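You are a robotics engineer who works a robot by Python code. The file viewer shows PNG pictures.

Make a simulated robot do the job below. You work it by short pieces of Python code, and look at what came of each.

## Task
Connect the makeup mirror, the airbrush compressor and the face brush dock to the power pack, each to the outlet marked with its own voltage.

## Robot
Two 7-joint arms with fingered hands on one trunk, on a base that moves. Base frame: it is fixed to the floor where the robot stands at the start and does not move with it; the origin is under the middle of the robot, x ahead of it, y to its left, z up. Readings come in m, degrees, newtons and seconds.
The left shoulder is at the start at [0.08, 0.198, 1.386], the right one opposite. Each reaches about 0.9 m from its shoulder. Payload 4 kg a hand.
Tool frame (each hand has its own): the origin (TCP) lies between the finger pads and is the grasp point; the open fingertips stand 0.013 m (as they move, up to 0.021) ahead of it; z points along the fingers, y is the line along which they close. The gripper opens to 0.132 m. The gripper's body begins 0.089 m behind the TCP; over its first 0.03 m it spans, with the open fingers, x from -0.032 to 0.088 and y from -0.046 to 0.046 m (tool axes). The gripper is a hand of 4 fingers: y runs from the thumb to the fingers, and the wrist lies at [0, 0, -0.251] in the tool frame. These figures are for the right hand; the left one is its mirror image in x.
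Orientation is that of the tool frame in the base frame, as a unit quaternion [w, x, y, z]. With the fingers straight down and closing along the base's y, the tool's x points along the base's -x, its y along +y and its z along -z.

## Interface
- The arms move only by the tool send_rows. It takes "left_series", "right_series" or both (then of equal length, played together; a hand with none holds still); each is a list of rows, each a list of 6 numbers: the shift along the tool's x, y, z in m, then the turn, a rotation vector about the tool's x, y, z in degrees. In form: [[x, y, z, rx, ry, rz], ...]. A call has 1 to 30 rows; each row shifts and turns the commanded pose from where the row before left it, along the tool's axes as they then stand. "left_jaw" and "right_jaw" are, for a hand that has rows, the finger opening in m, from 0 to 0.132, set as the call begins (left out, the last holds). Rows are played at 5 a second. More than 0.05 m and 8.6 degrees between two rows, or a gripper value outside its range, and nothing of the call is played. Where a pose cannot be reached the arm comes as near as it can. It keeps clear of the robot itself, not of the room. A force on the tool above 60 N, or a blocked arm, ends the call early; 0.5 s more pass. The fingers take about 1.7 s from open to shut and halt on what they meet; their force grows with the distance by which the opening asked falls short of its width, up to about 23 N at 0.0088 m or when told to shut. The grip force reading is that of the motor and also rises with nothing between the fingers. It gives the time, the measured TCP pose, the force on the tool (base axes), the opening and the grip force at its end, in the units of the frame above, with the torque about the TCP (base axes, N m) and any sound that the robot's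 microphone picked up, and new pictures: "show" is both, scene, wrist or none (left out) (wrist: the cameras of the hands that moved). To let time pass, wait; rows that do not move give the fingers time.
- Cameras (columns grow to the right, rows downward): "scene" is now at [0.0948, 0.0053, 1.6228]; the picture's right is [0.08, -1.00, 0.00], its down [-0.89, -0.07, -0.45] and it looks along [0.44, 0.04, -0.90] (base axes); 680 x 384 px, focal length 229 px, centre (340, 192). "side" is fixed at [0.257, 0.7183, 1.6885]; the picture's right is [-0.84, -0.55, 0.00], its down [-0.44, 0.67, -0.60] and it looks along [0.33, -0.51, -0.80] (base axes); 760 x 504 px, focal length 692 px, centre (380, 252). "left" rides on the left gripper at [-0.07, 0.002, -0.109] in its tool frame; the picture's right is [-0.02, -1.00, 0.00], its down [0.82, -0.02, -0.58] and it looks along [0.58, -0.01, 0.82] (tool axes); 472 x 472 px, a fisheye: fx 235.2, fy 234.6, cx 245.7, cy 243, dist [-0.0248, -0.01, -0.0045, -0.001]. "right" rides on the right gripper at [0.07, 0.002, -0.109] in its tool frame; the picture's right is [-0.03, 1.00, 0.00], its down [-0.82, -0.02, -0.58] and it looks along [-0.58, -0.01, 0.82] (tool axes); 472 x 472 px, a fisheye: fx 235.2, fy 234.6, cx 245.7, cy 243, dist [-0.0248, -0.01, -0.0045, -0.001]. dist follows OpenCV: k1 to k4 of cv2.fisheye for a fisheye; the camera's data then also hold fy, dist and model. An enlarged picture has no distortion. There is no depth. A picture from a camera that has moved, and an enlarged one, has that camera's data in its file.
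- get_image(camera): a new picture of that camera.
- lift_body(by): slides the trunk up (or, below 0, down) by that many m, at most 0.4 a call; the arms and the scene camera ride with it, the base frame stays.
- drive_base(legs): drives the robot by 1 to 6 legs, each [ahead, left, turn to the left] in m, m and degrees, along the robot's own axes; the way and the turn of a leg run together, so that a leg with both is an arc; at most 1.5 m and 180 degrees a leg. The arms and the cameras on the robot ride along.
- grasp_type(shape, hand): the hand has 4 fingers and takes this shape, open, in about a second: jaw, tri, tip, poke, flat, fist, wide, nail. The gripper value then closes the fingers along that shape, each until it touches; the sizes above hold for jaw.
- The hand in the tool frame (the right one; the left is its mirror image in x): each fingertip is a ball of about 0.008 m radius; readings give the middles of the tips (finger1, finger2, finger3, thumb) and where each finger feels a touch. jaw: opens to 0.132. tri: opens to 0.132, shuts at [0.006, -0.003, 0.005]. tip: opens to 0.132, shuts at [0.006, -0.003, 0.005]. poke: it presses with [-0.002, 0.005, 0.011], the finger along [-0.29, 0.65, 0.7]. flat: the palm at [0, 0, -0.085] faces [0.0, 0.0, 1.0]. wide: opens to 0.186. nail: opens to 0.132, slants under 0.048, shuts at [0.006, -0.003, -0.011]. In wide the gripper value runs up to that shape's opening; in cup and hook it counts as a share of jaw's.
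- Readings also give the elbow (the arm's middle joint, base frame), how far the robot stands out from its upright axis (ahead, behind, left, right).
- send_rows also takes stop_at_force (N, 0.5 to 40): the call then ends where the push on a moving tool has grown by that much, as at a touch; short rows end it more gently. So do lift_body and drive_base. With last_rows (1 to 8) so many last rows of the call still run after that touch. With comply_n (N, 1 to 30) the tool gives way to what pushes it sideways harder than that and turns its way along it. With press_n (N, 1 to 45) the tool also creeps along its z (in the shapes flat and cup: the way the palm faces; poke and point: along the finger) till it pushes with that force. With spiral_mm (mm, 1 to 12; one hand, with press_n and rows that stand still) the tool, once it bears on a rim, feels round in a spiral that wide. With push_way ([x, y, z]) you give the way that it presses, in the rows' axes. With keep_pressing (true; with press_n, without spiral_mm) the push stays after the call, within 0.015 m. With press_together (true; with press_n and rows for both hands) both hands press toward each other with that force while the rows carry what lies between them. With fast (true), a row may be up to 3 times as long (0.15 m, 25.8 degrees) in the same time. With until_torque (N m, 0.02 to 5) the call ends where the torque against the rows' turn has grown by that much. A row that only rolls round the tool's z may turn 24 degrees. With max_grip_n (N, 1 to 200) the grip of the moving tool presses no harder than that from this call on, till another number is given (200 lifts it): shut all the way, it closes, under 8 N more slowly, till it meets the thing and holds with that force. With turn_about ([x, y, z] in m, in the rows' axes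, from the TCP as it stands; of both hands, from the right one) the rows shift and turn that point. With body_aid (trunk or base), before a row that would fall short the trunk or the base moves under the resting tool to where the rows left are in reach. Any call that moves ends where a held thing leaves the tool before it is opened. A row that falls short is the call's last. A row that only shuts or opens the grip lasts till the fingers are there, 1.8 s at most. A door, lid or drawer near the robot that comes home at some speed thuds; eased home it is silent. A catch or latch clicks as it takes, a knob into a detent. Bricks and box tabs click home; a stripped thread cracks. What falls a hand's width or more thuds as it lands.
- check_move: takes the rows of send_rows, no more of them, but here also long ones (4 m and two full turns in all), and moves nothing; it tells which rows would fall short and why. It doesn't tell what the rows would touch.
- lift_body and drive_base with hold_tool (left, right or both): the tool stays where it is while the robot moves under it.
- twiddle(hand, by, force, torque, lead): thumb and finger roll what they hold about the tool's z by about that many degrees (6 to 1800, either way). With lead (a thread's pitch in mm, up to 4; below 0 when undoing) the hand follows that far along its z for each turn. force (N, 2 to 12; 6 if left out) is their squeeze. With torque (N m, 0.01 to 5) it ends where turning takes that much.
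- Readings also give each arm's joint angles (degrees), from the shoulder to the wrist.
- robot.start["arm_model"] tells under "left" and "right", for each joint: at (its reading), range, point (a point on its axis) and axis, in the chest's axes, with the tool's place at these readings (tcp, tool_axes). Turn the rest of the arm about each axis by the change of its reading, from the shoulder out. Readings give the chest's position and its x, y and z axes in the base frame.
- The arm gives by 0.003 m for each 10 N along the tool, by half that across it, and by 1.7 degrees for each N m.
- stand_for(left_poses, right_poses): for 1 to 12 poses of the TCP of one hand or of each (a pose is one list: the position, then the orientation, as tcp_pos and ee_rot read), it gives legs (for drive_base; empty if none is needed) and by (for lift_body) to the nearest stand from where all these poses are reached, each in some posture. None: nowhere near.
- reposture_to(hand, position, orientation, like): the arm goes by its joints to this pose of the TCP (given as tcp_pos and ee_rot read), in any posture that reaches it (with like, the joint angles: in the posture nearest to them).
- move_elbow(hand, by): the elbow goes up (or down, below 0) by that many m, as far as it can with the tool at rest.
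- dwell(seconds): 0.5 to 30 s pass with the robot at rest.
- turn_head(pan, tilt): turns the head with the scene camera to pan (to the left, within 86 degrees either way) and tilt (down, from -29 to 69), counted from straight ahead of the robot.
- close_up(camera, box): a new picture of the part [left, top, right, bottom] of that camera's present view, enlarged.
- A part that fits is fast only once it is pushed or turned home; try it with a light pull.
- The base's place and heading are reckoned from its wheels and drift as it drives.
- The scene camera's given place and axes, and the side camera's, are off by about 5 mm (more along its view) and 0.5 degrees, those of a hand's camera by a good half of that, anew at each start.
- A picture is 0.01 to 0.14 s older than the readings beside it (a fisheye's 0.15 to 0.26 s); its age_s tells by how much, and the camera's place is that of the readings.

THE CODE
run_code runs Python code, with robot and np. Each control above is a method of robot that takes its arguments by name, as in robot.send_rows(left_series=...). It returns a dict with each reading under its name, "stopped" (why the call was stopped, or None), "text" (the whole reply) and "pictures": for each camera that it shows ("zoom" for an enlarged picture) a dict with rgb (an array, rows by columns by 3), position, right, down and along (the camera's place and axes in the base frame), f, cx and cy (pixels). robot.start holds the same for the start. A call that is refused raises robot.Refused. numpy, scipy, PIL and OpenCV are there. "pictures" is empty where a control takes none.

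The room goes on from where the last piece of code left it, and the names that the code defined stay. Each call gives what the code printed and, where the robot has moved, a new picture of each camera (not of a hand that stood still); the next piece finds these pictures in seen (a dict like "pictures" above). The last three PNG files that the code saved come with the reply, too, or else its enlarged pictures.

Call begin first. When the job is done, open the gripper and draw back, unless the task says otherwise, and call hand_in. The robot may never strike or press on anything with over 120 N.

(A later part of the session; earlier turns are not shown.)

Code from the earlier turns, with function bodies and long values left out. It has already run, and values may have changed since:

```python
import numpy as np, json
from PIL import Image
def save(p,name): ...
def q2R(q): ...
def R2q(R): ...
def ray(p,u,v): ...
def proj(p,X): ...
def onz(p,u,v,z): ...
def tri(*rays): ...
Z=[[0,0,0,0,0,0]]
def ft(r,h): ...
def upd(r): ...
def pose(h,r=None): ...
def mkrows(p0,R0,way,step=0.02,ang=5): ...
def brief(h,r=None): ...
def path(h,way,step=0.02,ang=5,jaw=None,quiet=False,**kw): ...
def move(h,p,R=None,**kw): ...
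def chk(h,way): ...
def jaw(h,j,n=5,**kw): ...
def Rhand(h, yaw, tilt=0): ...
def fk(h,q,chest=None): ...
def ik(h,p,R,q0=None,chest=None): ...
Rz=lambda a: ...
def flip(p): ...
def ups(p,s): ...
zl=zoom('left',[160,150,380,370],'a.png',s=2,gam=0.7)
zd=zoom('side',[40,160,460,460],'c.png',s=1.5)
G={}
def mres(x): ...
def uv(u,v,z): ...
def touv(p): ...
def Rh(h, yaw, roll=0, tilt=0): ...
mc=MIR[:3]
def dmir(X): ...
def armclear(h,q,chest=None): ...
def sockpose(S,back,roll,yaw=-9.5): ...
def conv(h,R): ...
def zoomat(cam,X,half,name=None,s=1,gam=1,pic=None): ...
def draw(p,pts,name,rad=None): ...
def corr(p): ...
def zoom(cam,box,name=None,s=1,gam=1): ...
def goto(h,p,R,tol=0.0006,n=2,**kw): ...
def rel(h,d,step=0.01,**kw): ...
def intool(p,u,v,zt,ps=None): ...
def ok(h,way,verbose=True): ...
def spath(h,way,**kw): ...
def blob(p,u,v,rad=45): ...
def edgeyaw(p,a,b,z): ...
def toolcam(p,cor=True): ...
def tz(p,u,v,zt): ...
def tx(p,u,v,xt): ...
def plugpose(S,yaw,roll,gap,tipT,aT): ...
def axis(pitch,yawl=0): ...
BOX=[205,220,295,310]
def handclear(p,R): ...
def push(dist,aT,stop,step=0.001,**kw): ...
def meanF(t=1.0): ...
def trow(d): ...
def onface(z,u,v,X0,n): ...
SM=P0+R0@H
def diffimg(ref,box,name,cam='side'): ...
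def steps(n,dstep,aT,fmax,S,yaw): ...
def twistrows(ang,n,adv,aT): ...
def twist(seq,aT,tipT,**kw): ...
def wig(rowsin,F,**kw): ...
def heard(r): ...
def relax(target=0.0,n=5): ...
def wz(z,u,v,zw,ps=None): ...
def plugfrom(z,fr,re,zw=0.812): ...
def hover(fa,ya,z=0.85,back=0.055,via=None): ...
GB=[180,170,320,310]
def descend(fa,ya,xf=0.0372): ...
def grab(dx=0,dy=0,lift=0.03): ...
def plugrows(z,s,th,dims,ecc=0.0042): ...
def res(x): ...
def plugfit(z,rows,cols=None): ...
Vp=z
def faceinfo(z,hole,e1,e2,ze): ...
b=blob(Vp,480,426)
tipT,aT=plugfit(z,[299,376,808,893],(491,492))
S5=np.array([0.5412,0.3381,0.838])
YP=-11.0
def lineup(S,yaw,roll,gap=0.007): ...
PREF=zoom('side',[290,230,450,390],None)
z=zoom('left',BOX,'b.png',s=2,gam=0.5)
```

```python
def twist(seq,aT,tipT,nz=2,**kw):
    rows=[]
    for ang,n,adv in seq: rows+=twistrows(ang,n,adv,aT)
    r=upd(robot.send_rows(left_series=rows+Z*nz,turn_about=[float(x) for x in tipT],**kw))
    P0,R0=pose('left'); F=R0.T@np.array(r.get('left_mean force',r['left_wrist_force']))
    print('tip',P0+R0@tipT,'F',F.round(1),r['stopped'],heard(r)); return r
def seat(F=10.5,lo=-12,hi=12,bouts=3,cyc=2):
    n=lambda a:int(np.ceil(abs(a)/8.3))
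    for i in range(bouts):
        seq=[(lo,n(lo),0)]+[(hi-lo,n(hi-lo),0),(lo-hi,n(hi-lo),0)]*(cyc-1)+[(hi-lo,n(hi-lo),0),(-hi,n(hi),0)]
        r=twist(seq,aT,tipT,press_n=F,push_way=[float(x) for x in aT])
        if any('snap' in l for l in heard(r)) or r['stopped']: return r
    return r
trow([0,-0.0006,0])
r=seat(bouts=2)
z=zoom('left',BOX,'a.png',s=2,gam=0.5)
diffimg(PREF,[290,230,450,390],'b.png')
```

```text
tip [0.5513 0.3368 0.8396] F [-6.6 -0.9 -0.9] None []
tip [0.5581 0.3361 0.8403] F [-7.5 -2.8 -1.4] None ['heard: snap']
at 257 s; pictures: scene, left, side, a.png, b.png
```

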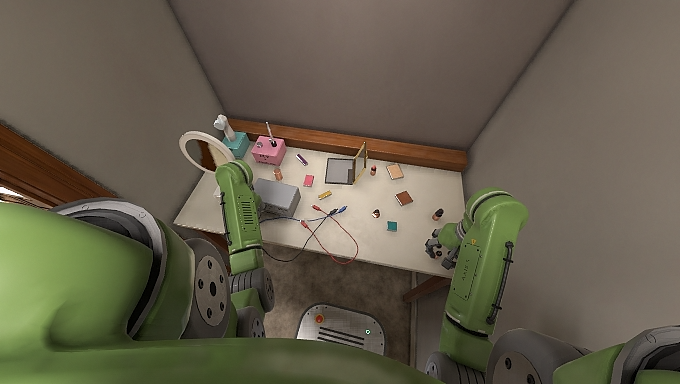

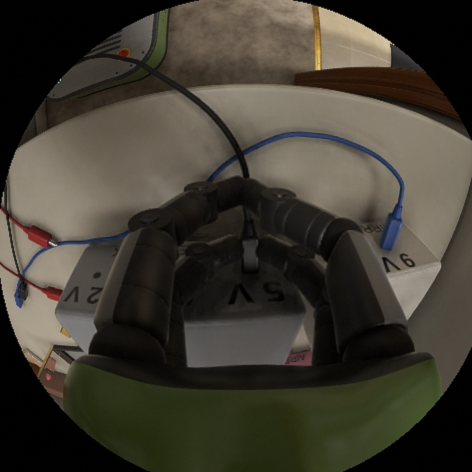

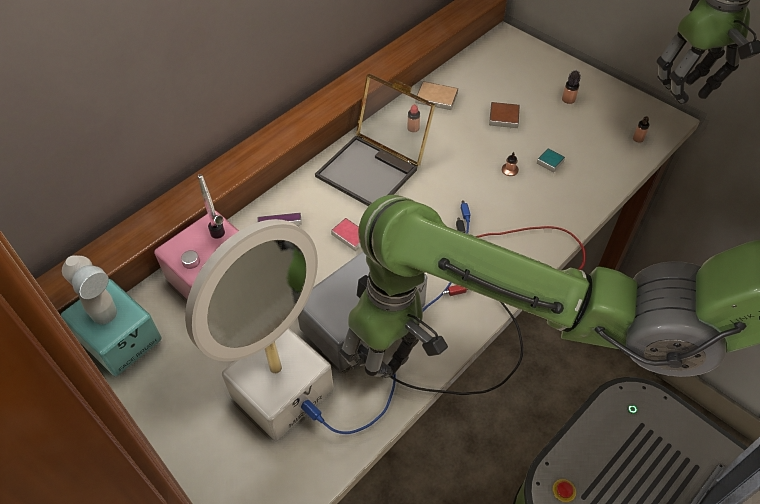

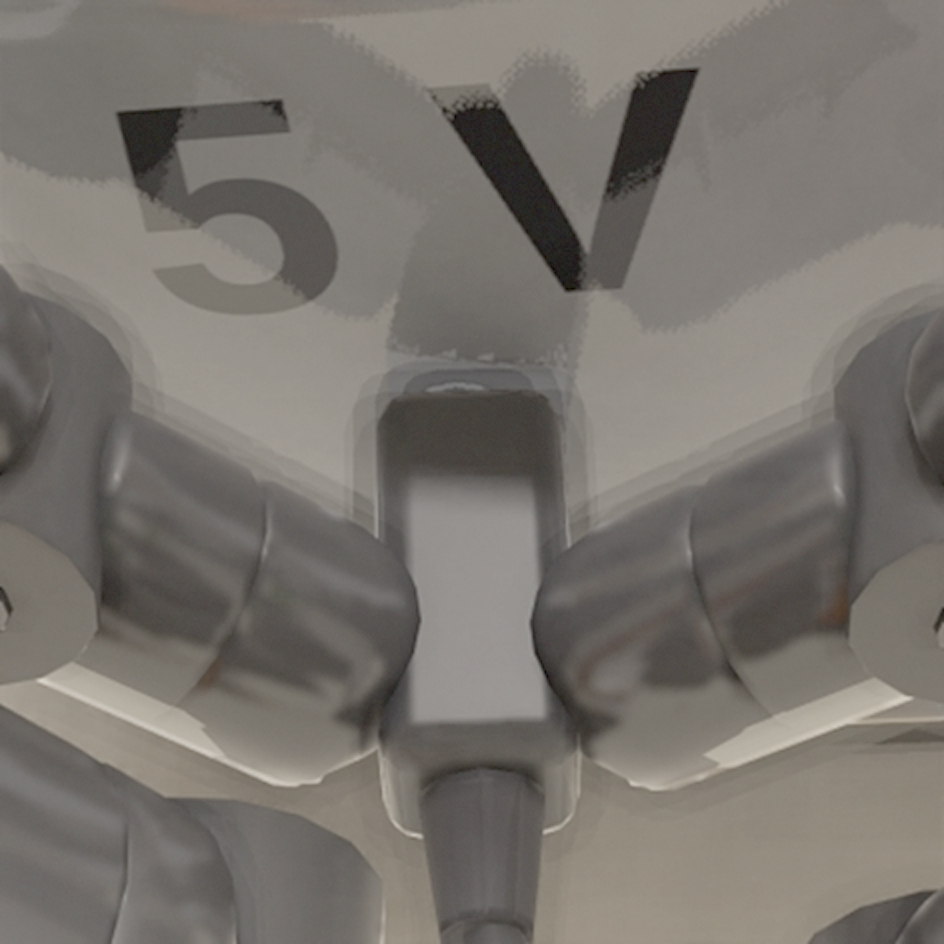

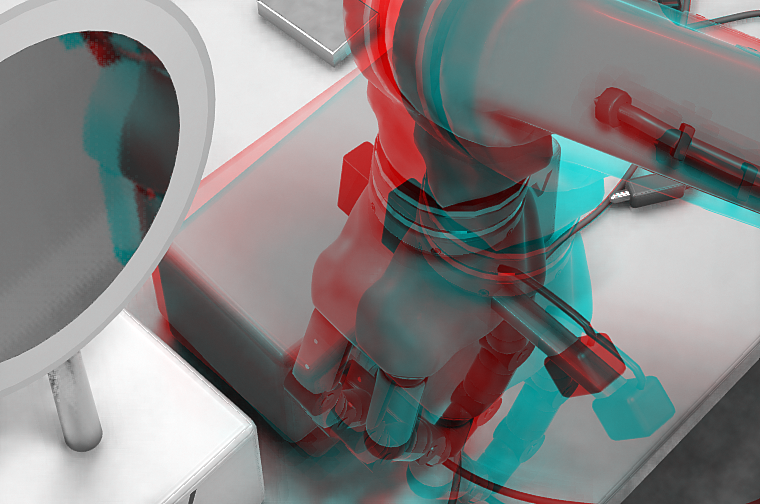

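```python
relax(0,4)
z=zoom('left',[180,220,320,360],'a.png',s=2,gam=0.5)
zs=zoom('scene',[235,170,315,225],'b.png',s=1.5,gam=0.8)
```

```text
F [-6.3 -2.3 -1. ] []
F [-2.6 -1.6  0.3] []
F [-0.4 -0.8 -1. ] []
F [-0.2 -0.4  0.3] []
at 263 s; pictures: scene, side, a.png, b.png
```

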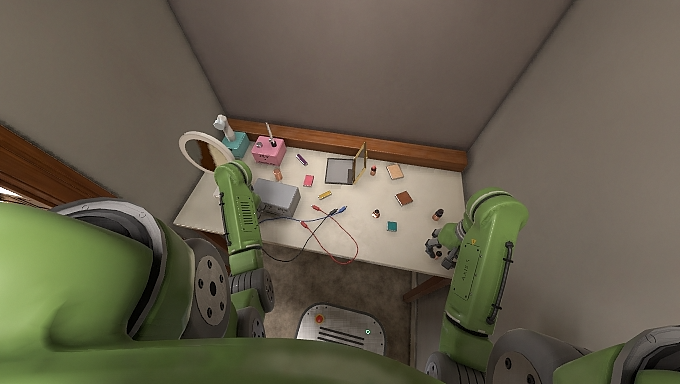

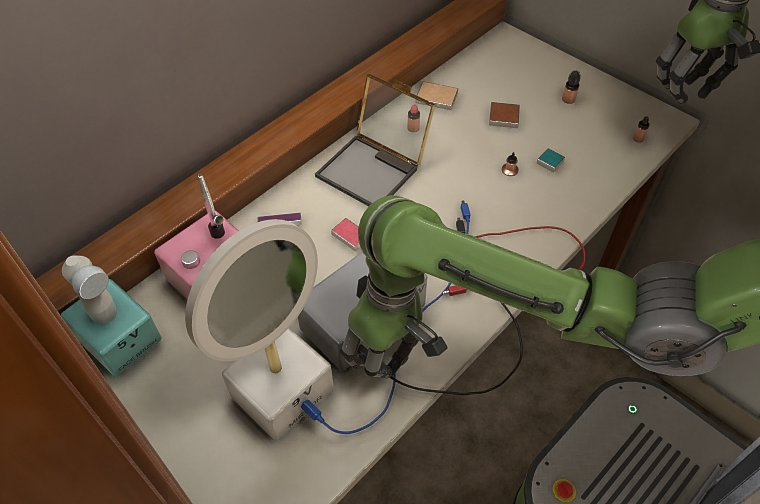

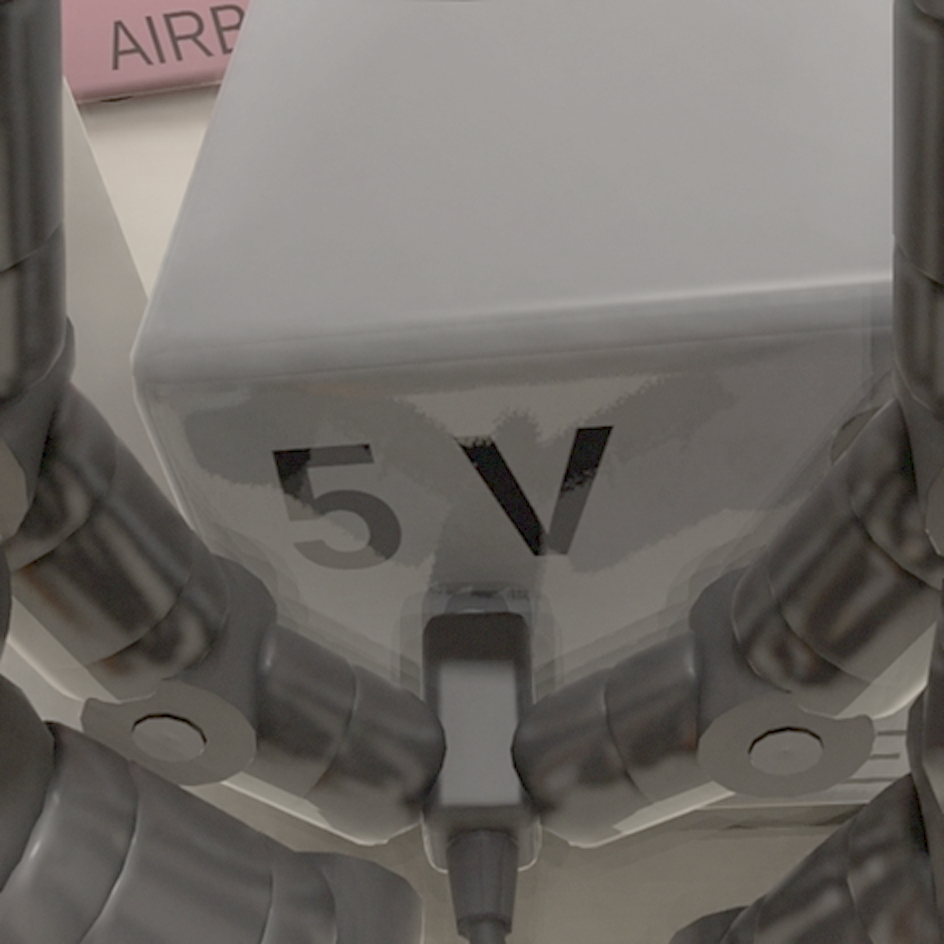

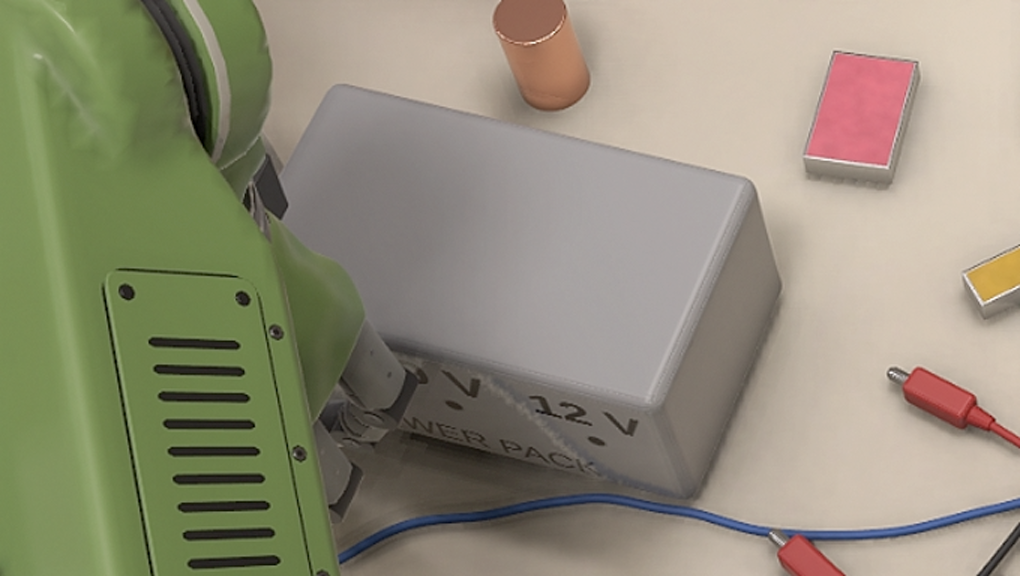

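```python
y1=faceinfo(z,(470,640),(400,325),(890,277),0.876)
tipN,aN=plugfit(zoom('left',BOX,'c.png',s=2,gam=0.5),[None,392,835,920],(462,485))
P0,R0=pose('left'); aw=R0@aN; print('plug axis world',aw,np.degrees(np.arctan2(aw[1],aw[0])))
holeT=np.array([0.041,-0.0015,0.0085])
dy=y1-(-11.0); rv=R0.T@np.array([0,0,dy])
r=upd(robot.send_rows(left_series=[[0,0,0]+[float(x) for x in rv/3]]*3+Z*2,turn_about=[float(x) for x in holeT])); relax(0,3)
tipT=tipT-0.002*aT
r=seat(F=5.5,lo=-10,hi=12,bouts=1,cyc=3)
z=zoom('left',BOX,'a.png',s=2,gam=0.5)
diffimg(PREF,[290,230,450,390],'b.png')
```

```text
yaw -13.6 hole on that plane [0.5569 0.3412 0.8306] hole at z .838 [0.5498 0.3413 0.838 ]
slide 0.0203 pitch -0.7 ecc 0.0040 res [ 2.  -3.2  1.4 -1.2] tip [ 0.0489 -0.0027  0.0084] axis [ 0.9977 -0.0659  0.0124]
plug axis world [ 0.9874 -0.1582  0.0093] -9.10403646093963
F [ 0.3 -0.9  0.5] []
F [-0.4 -0.7 -0.7] []
tip [0.5586 0.3357 0.8394] F [-5.3 -1.4 -1.3] None []
at 270 s; pictures: scene, side, c.png, a.png, b.png
```

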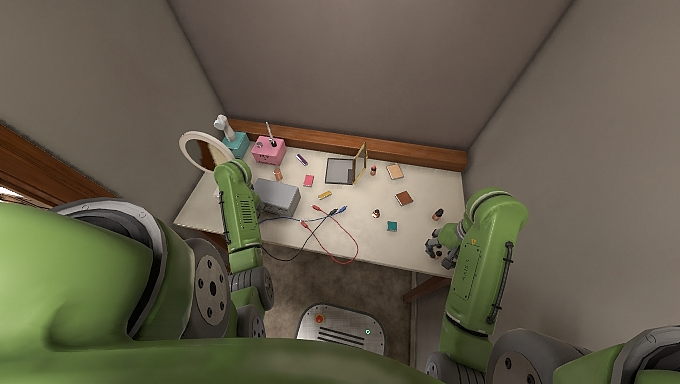

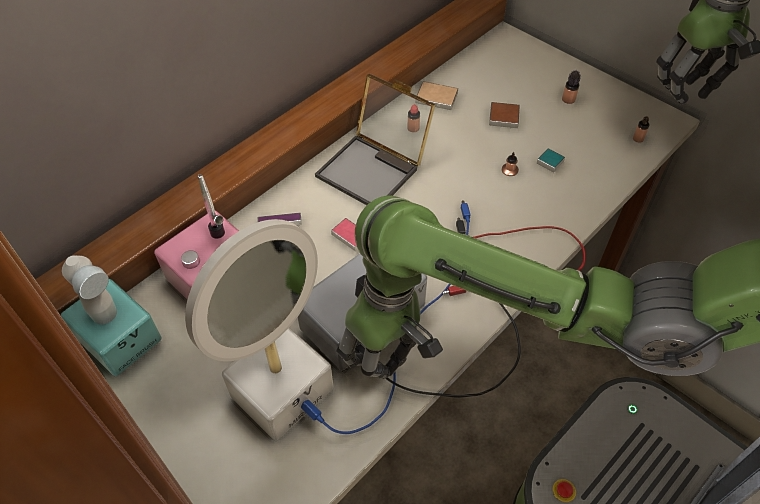

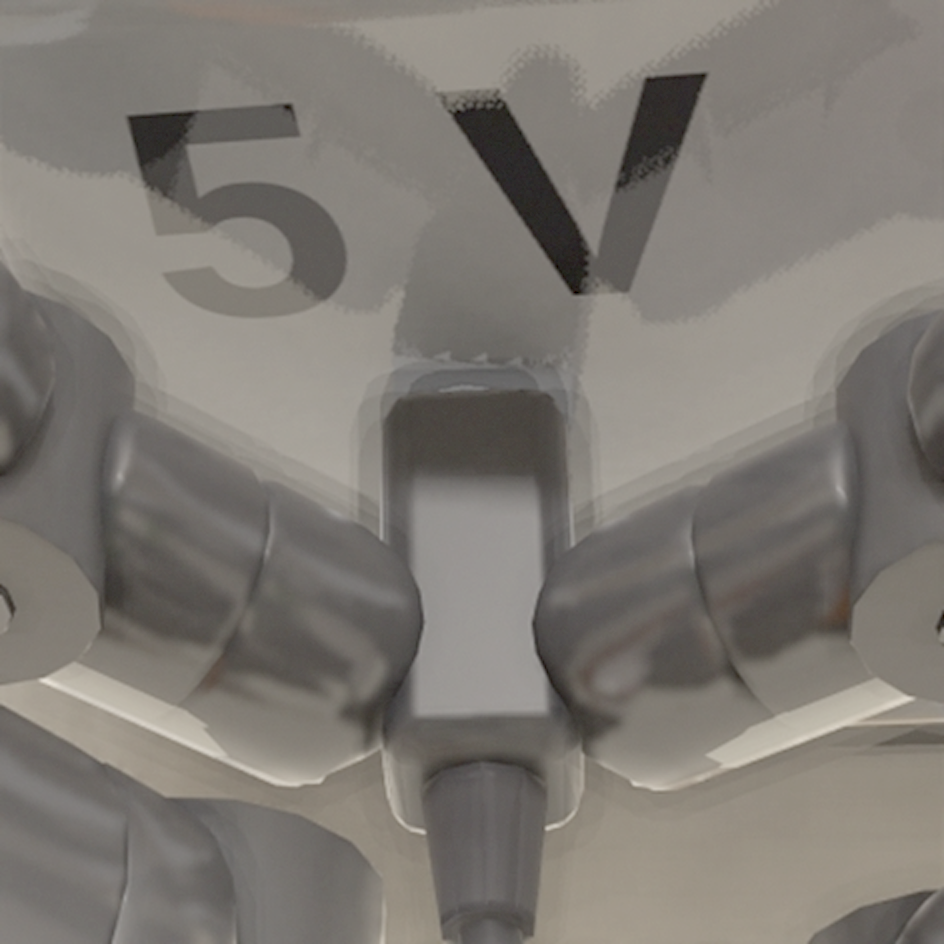

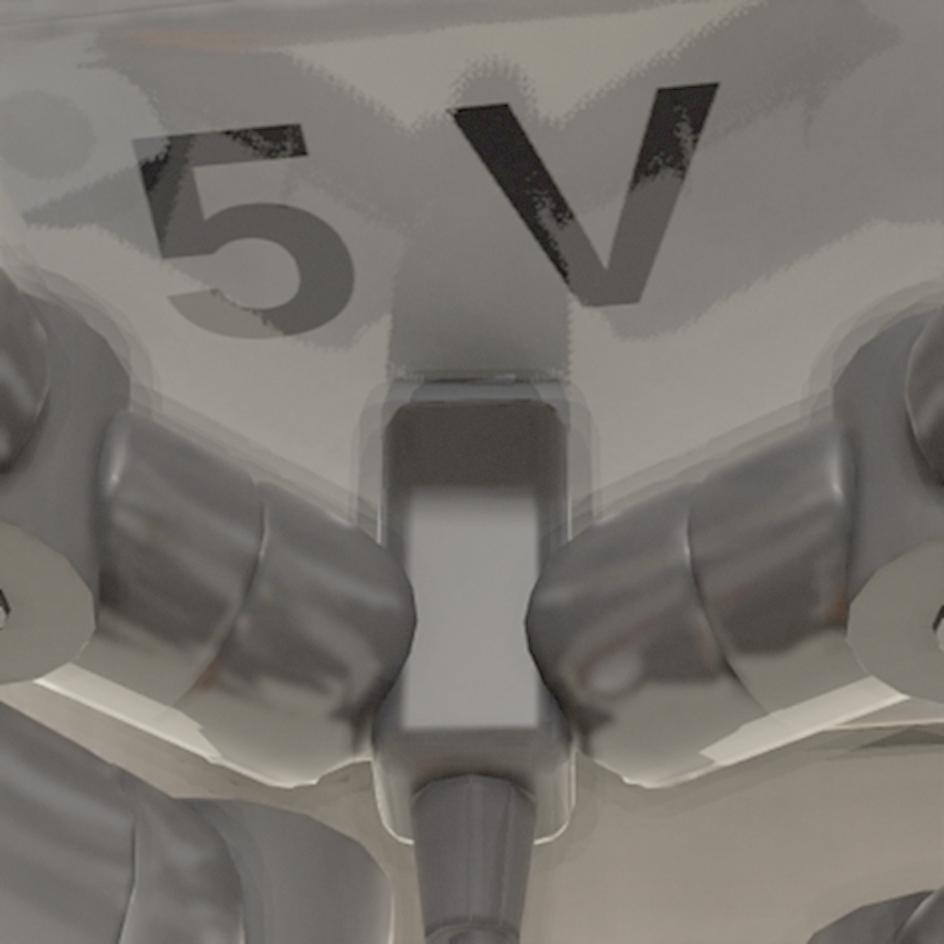

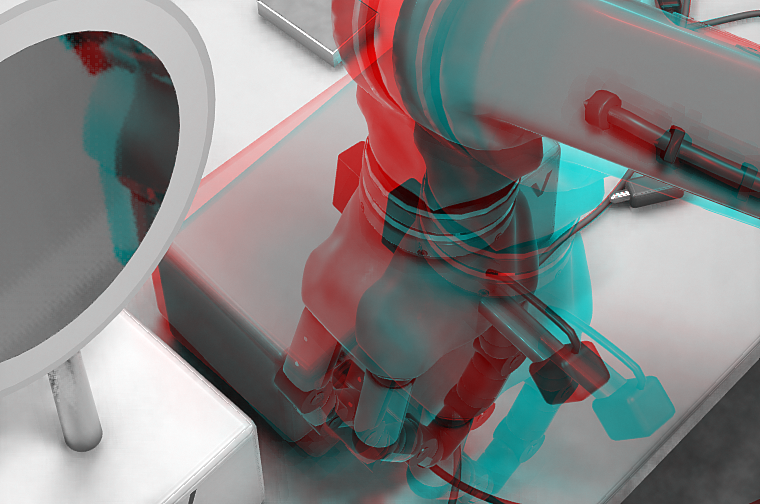

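```python
def release(pull=True):
    relax(0,3)
    if pull:
        a=zoom('left',BOX,None,s=1,gam=0.5)
        trow([-0.001,0,0]); r=upd(robot.send_rows(left_series=Z*4)); print('pull',pose('left')[1].T@np.array(r['left_mean force']),heard(r))
        trow([-0.0007,0,0]); r=upd(robot.send_rows(left_series=Z*4)); print('pull',pose('left')[1].T@np.array(r['left_mean force']),heard(r))
        b=zoom('left',BOX,None,s=1,gam=0.5); Image.fromarray(np.hstack([a['rgb'],b['rgb']])).save('c.png')
        trow([0.0017,0,0])
    r=jaw('left',0.026,n=5); print(heard(r))
    r=upd(robot.send_rows(left_series=[[-0.003,0,-0.003,0,0,0],[-0.002,0,-0.008,0,0,0],[-0.003,0,-0.012,0,0,0],[-0.005,0,-0.015,0,0,0],[-0.005,0,-0.015,0,0,0]])); brief('left')
release()
spath('left',[(np.array([0.47,0.28,0.93]),Rh('left',-15,0)),(np.array([0.49,0.12,0.92]),Rh('left',-35,0)),(np.array([0.505,0.075,0.88]),Rh('left',-45,0))],step=0.02)
za=zoom('side',[330,320,420,410],'b.png',s=1.3,gam=0.7)
z=zoom('left',GB,'a.png',s=2,gam=0.6)
```

```text
F [-5.4 -1.8 -1.9] []
F [-2.4 -0.2 -0.8] []
F [-0.5  0.1  0.1] []
pull [-0.493   0.142   0.4905] []
pull [ 2.3162 -0.0008  1.0266] []
[]
left p [0.492  0.3467 0.9025] x [ 0.963 -0.269  0.012] z [ 0.048  0.126 -0.991] F [0.5, 0.9, 0.0] op 0.0268 gf 0.1 stop None
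   j [30.9, -22.6, 50.8, 84.6, 121.6, 137.5, 1.2] elb [0.2008, 0.2227, 1.069] chest [0.0379, 0.0264, 1.3531]
left p [0.5025 0.0747 0.8791] x [ 0.709 -0.705 -0.001] z [ 0.001  0.002 -1.   ] F [0.1, -0.5, -0.8] op 0.0268 gf 0.1 stop None
   j [-8.4, -15.3, 45.2, 78.9, 126.1, 139.9, 11.6] elb [0.2235, 0.177, 1.0652] chest [0.0377, 0.0262, 1.357]
at 285 s; pictures: scene, left, side, c.png, b.png, a.png
```

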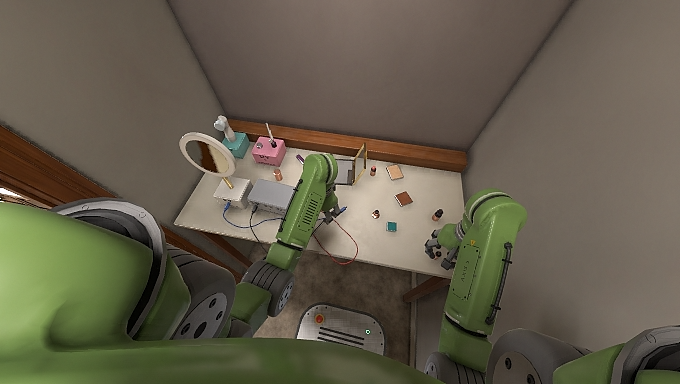

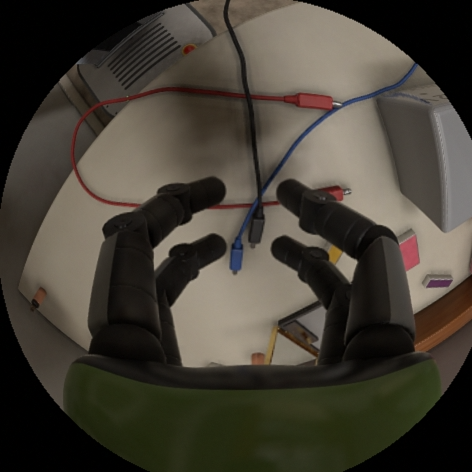

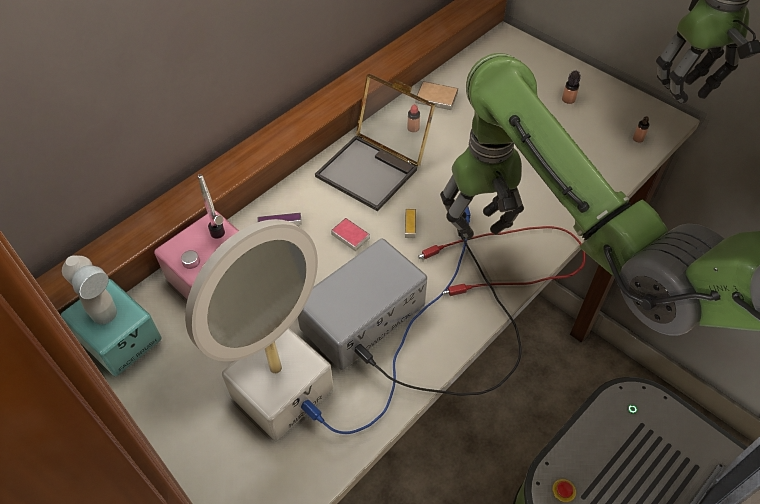

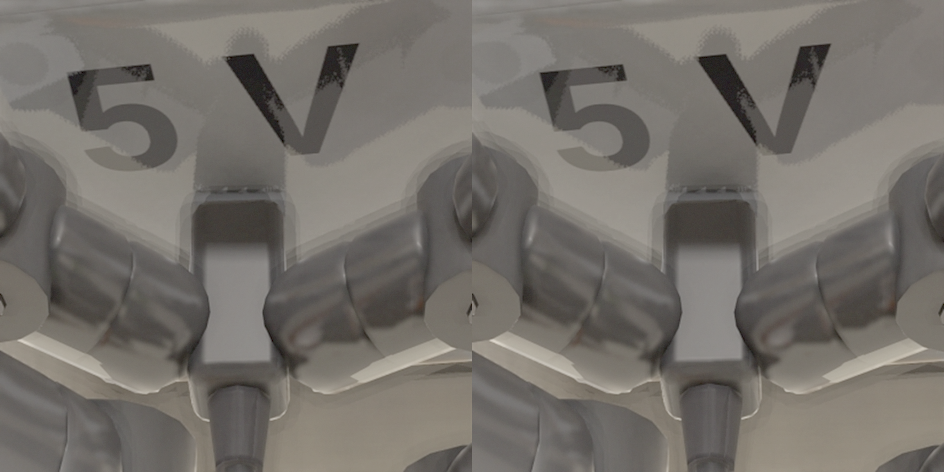

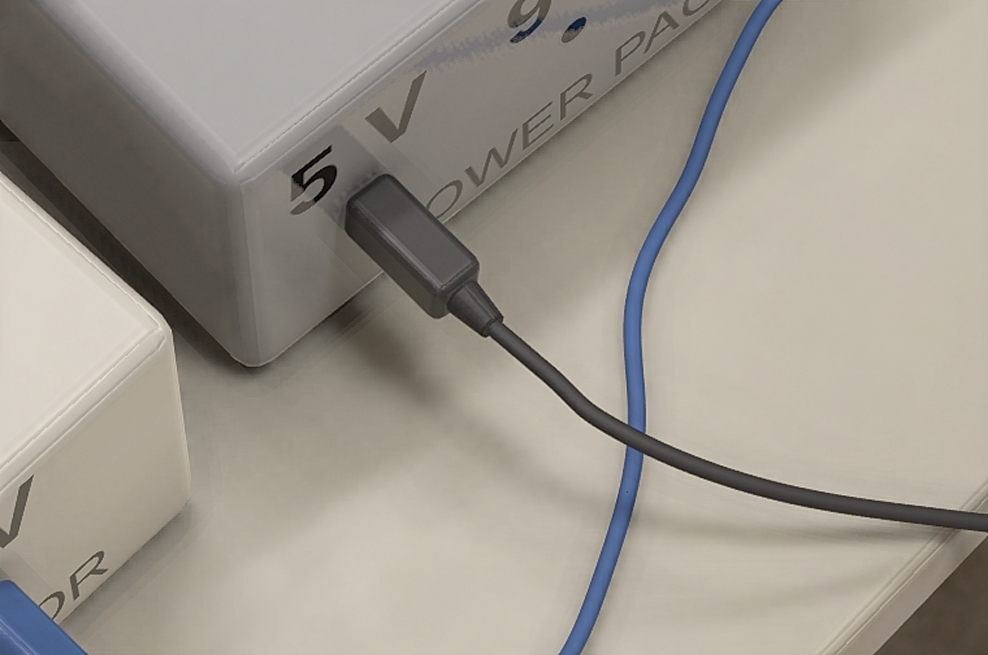

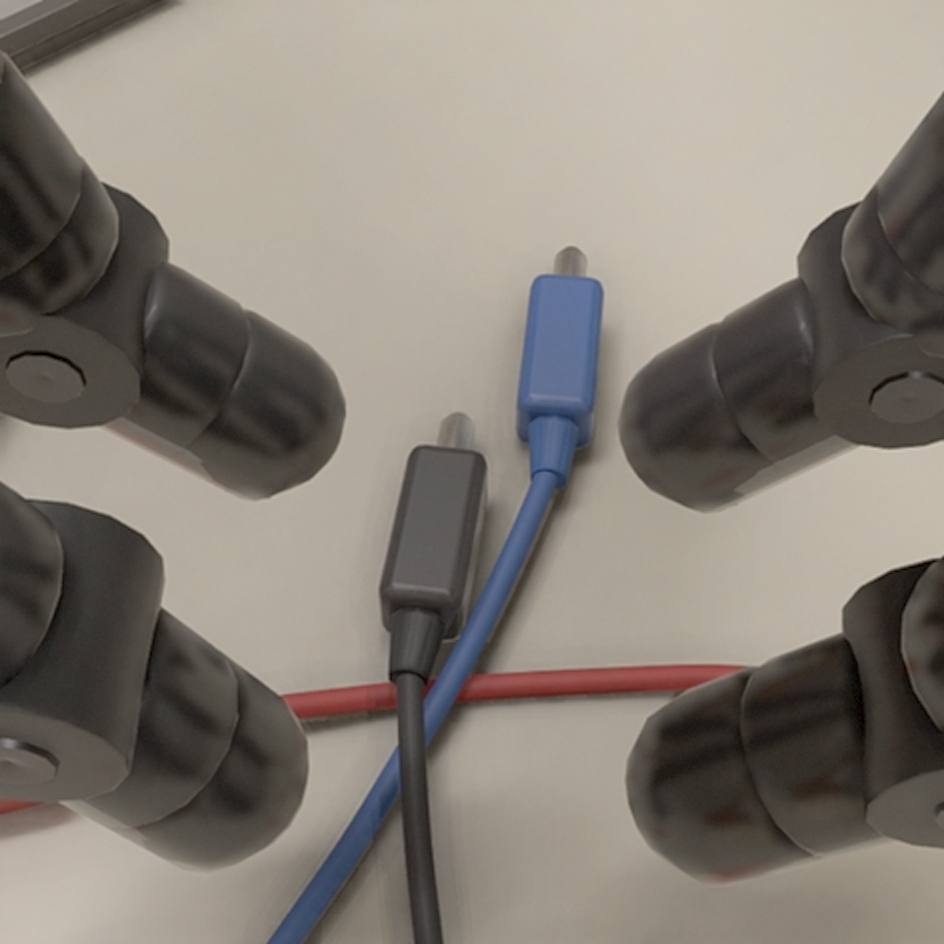

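```python
fb,yb=plugfrom(z,(567,278),(554,404))
fk_,yk=plugfrom(z,(449,450),(420,594))
Rb=Rz(yb)
for n,(u,v,zw) in dict(blacktip=(458,425,0.806),blktail=(409,672,0.808),cross=(412,755,0.809),redx=(450,685,0.804),blue1=(500,580,0.804),bluetail=(547,478,0.806)).items():
    X=wz(z,u,v,zw); print(n,X,'in blue frame',Rb.T@(X-fb),'in black frame',Rz(yk).T@(X-fk_))
sc=robot.get_image(camera='side')['pictures']['side']
print('compact corners',onz(sc,378,208,0.80),onz(sc,418,170,0.80),'liner',onz(sc,510,170,0.80),'yellow',onz(sc,410,222,0.81))
```

```text
front [0.5608 0.002  0.812 ] rear [0.5441 0.0214 0.812 ] len 0.0256 yaw -49.2
front [0.5487 0.0386 0.812 ] rear [0.5334 0.0579 0.812 ] len 0.0247 yaw -51.5
blacktip [0.5545 0.0317 0.806 ] in blue frame [-0.0266  0.0147 -0.006 ] in black frame [ 0.009   0.0003 -0.006 ]
blktail [0.5271 0.0658 0.808 ] in blue frame [-0.0703  0.0161 -0.004 ] in black frame [-0.0347 -0.0001 -0.004 ]
cross [0.5173 0.0737 0.809 ] in blue frame [-0.0827  0.0139 -0.003 ] in black frame [-0.047  -0.0027 -0.003 ]
redx [0.5233 0.0618 0.804 ] in blue frame [-0.0698  0.0106 -0.008 ] in black frame [-0.0339 -0.0055 -0.008 ]
blue1 [0.5308 0.0452 0.804 ] in blue frame [-0.0523  0.0055 -0.008 ] in black frame [-0.0163 -0.01   -0.008 ]
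bluetail [0.538  0.0286 0.806 ] in blue frame [-0.0351  0.0001 -0.006 ] in black frame [ 0.0011 -0.0146 -0.006 ]
compact corners [0.6786 0.0782 0.8   ] [ 0.6678 -0.0345  0.8   ] liner [ 0.5315 -0.1234  0.8   ] yellow [0.6131 0.0821 0.81  ]
at 285 s; pictures: none, as the robot has not moved
```

```python
dd=Rz(yb)@[1,0,0]; p=fb+0.0075*dd; p[2]=0.86
spath('left',[(p,Rh('left',yb,0,0.7))],step=0.015,jaw=0.026,quiet=True)
p[2]=0.822
path('left',[(p,Rh('left',yb,0,0.7))],step=0.01,quiet=True)
r=upd(robot.send_rows(left_series=[[0,0,0.0012,0,0,0]]*12,stop_at_force=2.5)); brief('left')
z=zoom('left',[170,130,330,290],'a.png',s=2,gam=0.6)
```

```text
left p [ 0.5673 -0.0049  0.8162] x [ 0.647 -0.763  0.012] z [ 0.006 -0.011 -1.   ] F [0.0, 0.3, -0.1] op 0.0269 gf 0.1 stop stopped in row 10 (left hand): the force on the tool changed by as much as was asked; the commanded pose now lies on the row's line, as far along as the tool got
   j [-14.5, 9.3, 24.4, 63.1, 140.4, 118.5, 26.8] elb [0.2882, 0.1351, 1.0651] chest [0.037, 0.0251, 1.3515]
at 291 s; pictures: scene, left, side, a.png
```

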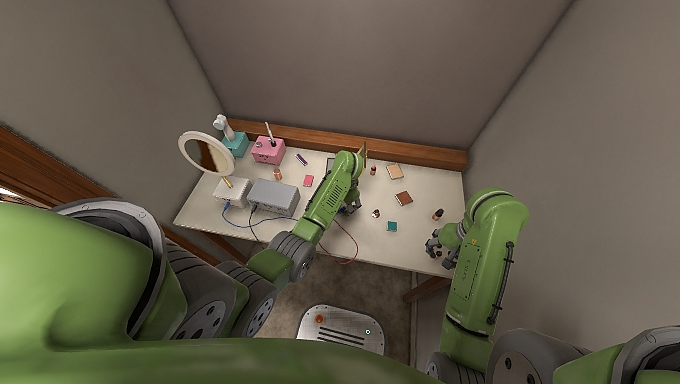

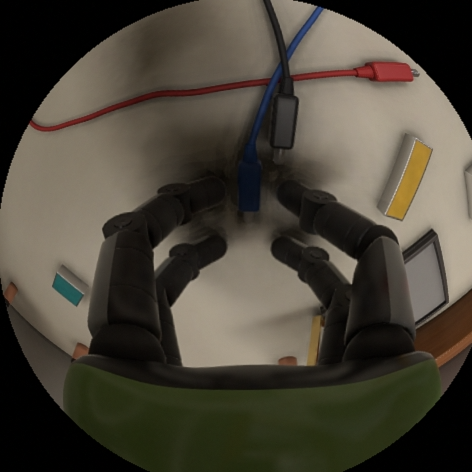

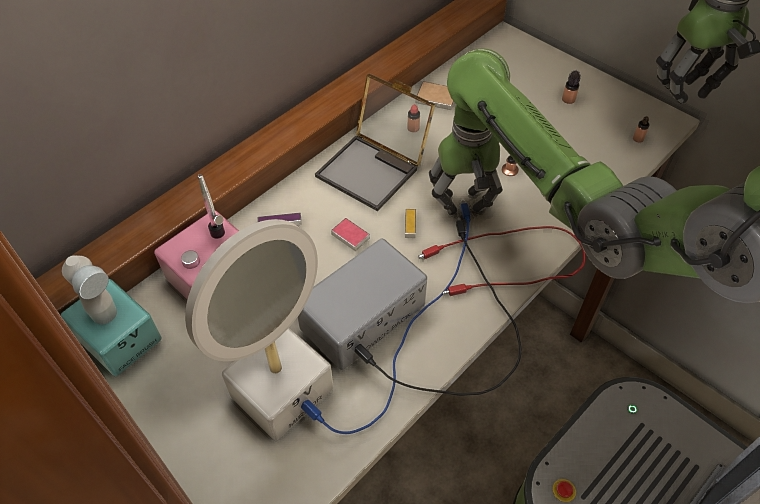

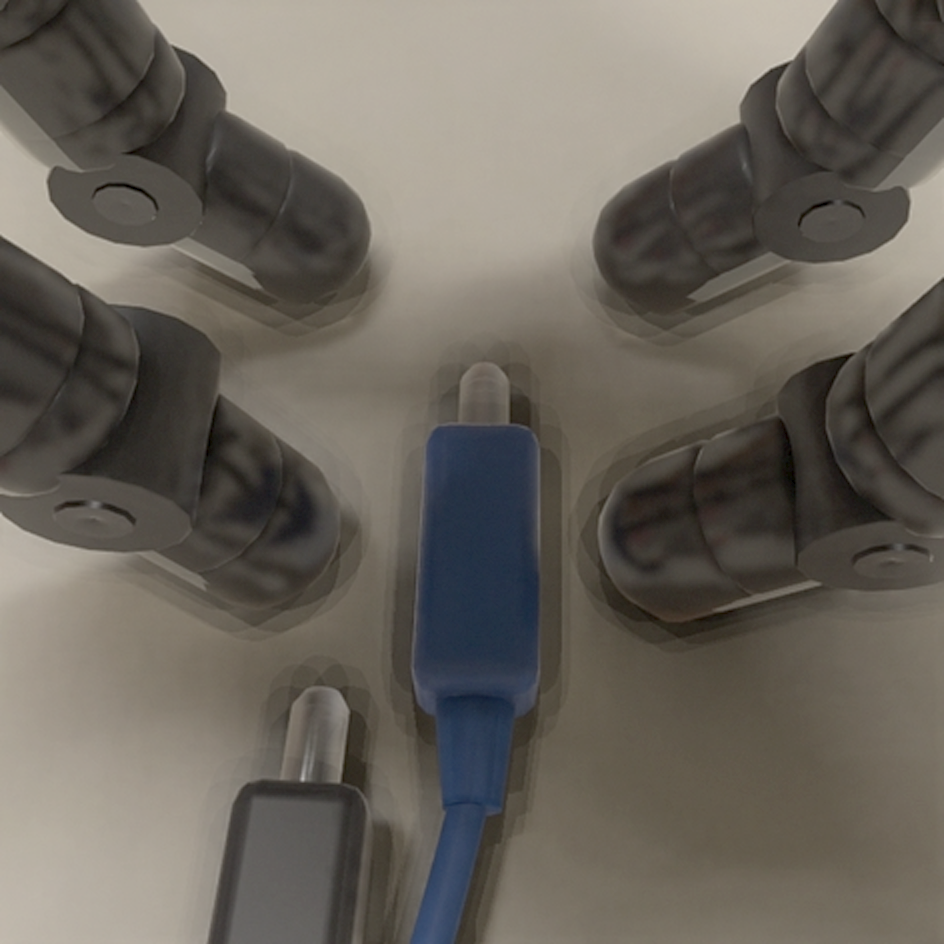

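```python
trow([0,0,0.001])
r=jaw('left',0.0,n=7); brief('left')
P0,R0=pose('left'); zt=P0[2]
way=[(P0+[0,0,0.003],R0),(np.array([0.535,-0.028,zt+0.003]),Rh('left',-65,0,0.7)),(np.array([0.507,-0.040,zt+0.003]),Rh('left',-80,0,0.7)),(np.array([0.507,-0.040,zt+0.0005]),Rh('left',-80,0,0.7))]
spath('left',way,step=0.005,ang=3)
r=jaw('left',0.028,n=5)
spath('left',[(np.array([0.507,-0.040,0.87]),Rh('left',-80)),(np.array([0.52,0.07,0.87]),Rh('left',-52))],step=0.015)
z=zoom('left',[160,130,340,310],'a.png',s=2,gam=0.6)
```

```text
left p [ 0.5688 -0.0039  0.8142] x [ 0.647 -0.763  0.009] z [ 0.006 -0.007 -1.   ] F [0.4, 0.0, 1.2] op 0.005 gf 22.8 stop None
   j [-14.5, 9.5, 24.3, 62.9, 140.4, 118.3, 26.9] elb [0.2884, 0.1334, 1.0662] chest [0.0369, 0.0253, 1.3515]
   >> left_touch: [[-0.0179, 0.0065, 0.0045], -, -, [-0.0193, -0.0063, 0.0045]]
left p [ 0.5071 -0.0414  0.8144] x [ 0.176 -0.984  0.018] z [ 0.003 -0.018 -1.   ] F [0.0, -1.1, 1.0] op 0.005 gf 23.1 stop None
   j [-22.3, 0.2, 29.7, 68.6, 139.4, 120.9, 3.2] elb [0.2518, 0.1387, 1.0561] chest [0.0365, 0.025, 1.3515]
   >> left_touch: [[-0.0189, 0.0071, 0.0041], -, -, [-0.0188, -0.0067, 0.0049]]
left p [0.5186 0.0689 0.87  ] x [ 0.616 -0.787  0.001] z [ 0.006  0.004 -1.   ] F [0.8, -0.1, 0.1] op 0.0277 gf 0.1 stop None
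   j [-8.4, -10.6, 40.6, 78.6, 126.5, 138.8, 5.2] elb [0.2342, 0.1769, 1.0597] chest [0.0365, 0.0253, 1.3515]
at 303 s; pictures: scene, left, side, a.png
```

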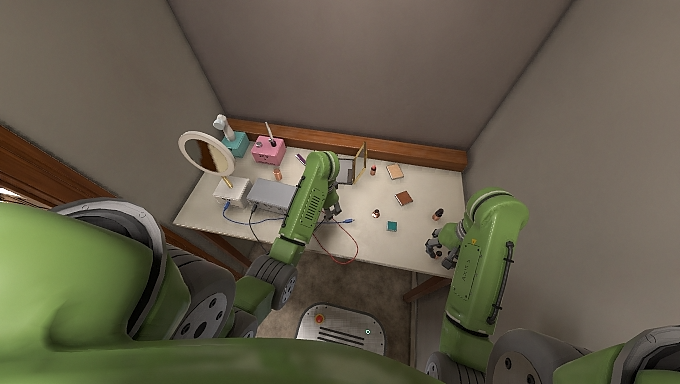

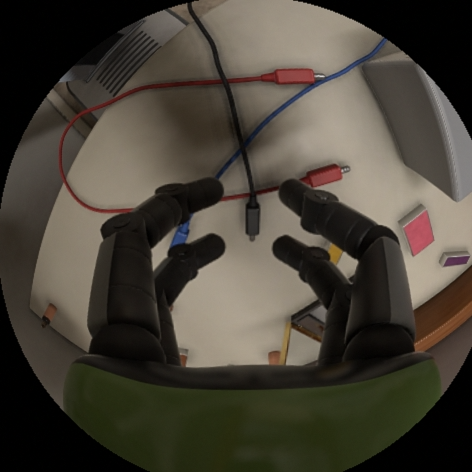

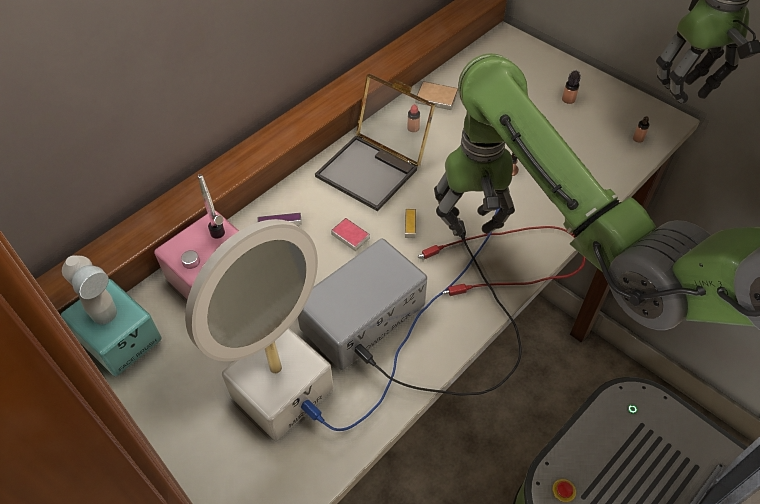

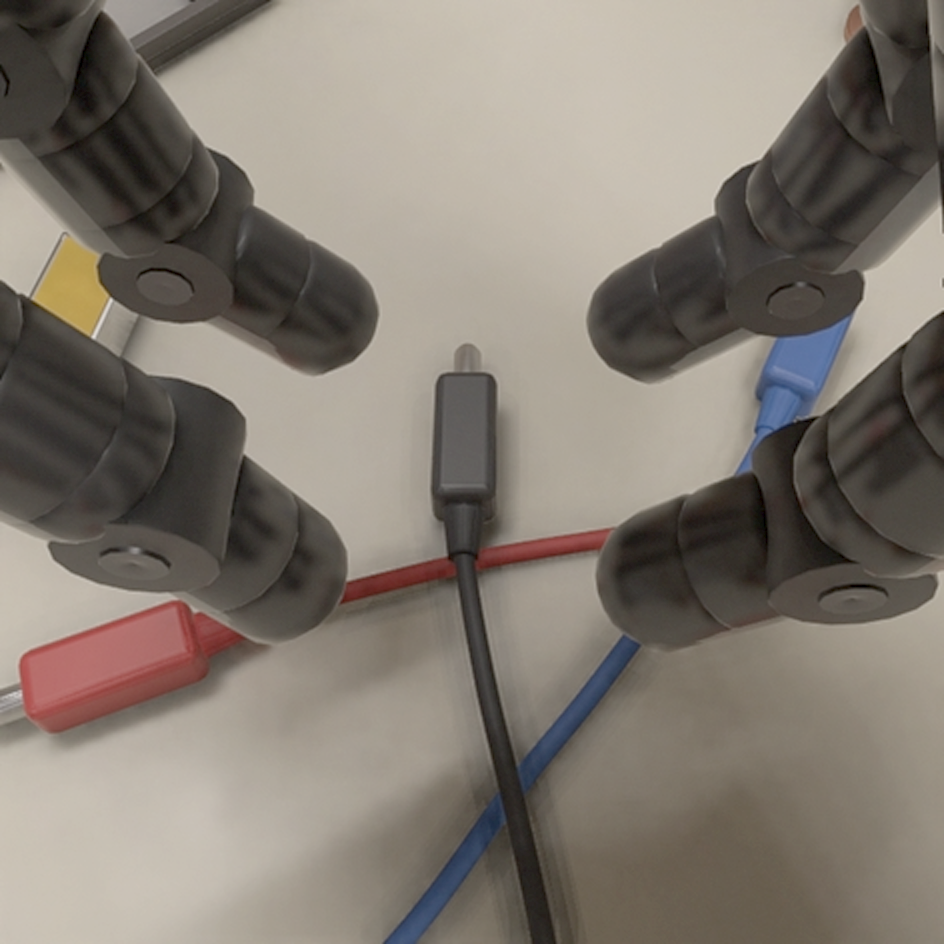

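```python
fa,ya=plugfrom(z,(466,375),(463,492))
offM=SM-onz(zd,712,616,0.838); off5=np.array([0.538,0.339,0.838])-onz(zd,858,481,0.838); print(offM,off5)
SB=onz(zd,274,467,0.838)+offM; print('B',SB,touv(SB), 'by left cam',onz(zl,286,403,0.838)+SM-onz(zl,218,671,0.838))
SA=onz(zl,520,434,0.838)+SM-onz(zl,218,671,0.838); print('A',SA,touv(SA),onz(zs,750,352,0.838))
for n,(u,v) in dict(brTFL=(197,488),brTFR=(317,390),brTBL=(95,388),mirTFL=(627,655),mirTFR=(778,522),mirTBL=(505,546),mirTBR=(676,428),airTBL=(331,230),pTFL=(819,474),pTFR=(1020,293),pTBR=(901,203)).items(): print(n,touv(onz(zd,u,v,0.874)+offM))
for k in ('airtip','copper','brushhead','airTFL','airTFR','airTBR'): print(k,touv(G[k]))
print(touv(mc),touv(SM))
```

```text
front [0.5492 0.0377 0.812 ] rear [0.5335 0.057  0.812 ] len 0.0249 yaw -50.8
[0.0056 0.0065 0.0002] [0.0047 0.004  0.    ]
B [0.8152 0.5112 0.8382] [0.6993 0.661  0.8382] by left cam [0.8245 0.5138 0.8382]
A [0.781  0.3492 0.8382] [0.6974 0.4954 0.8382] [0.5597 0.1806 0.838 ]
brTFL [0.6928 0.7008 0.8742]
brTFR [0.6987 0.6217 0.8742]
brTBL [0.7868 0.7062 0.8742]
mirTFL [0.4593 0.6027 0.8742]
mirTFR [0.4595 0.5002 0.8742]
mirTBL [0.5499 0.6081 0.8742]
mirTBR [0.54   0.4999 0.8742]
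airTBL [0.7858 0.5528 0.8742]
pTFL [0.4646 0.4655 0.8742]
pTFR [0.467  0.3037 0.8742]
pTBR [0.5611 0.3046 0.8742]
airtip [0.7446 0.4609 1.0012]
copper [0.6451 0.4219 0.838 ]
brushhead [0.7177 0.654  0.9703]
airTFL [0.7011 0.5504 0.8688]
airTFR [0.7019 0.4387 0.8712]
airTBR [0.7928 0.4372 0.872 ]
[0.5041 0.5417 1.0502] [0.4593 0.5504 0.8382]
at 303 s; pictures: none, as the robot has not moved
```

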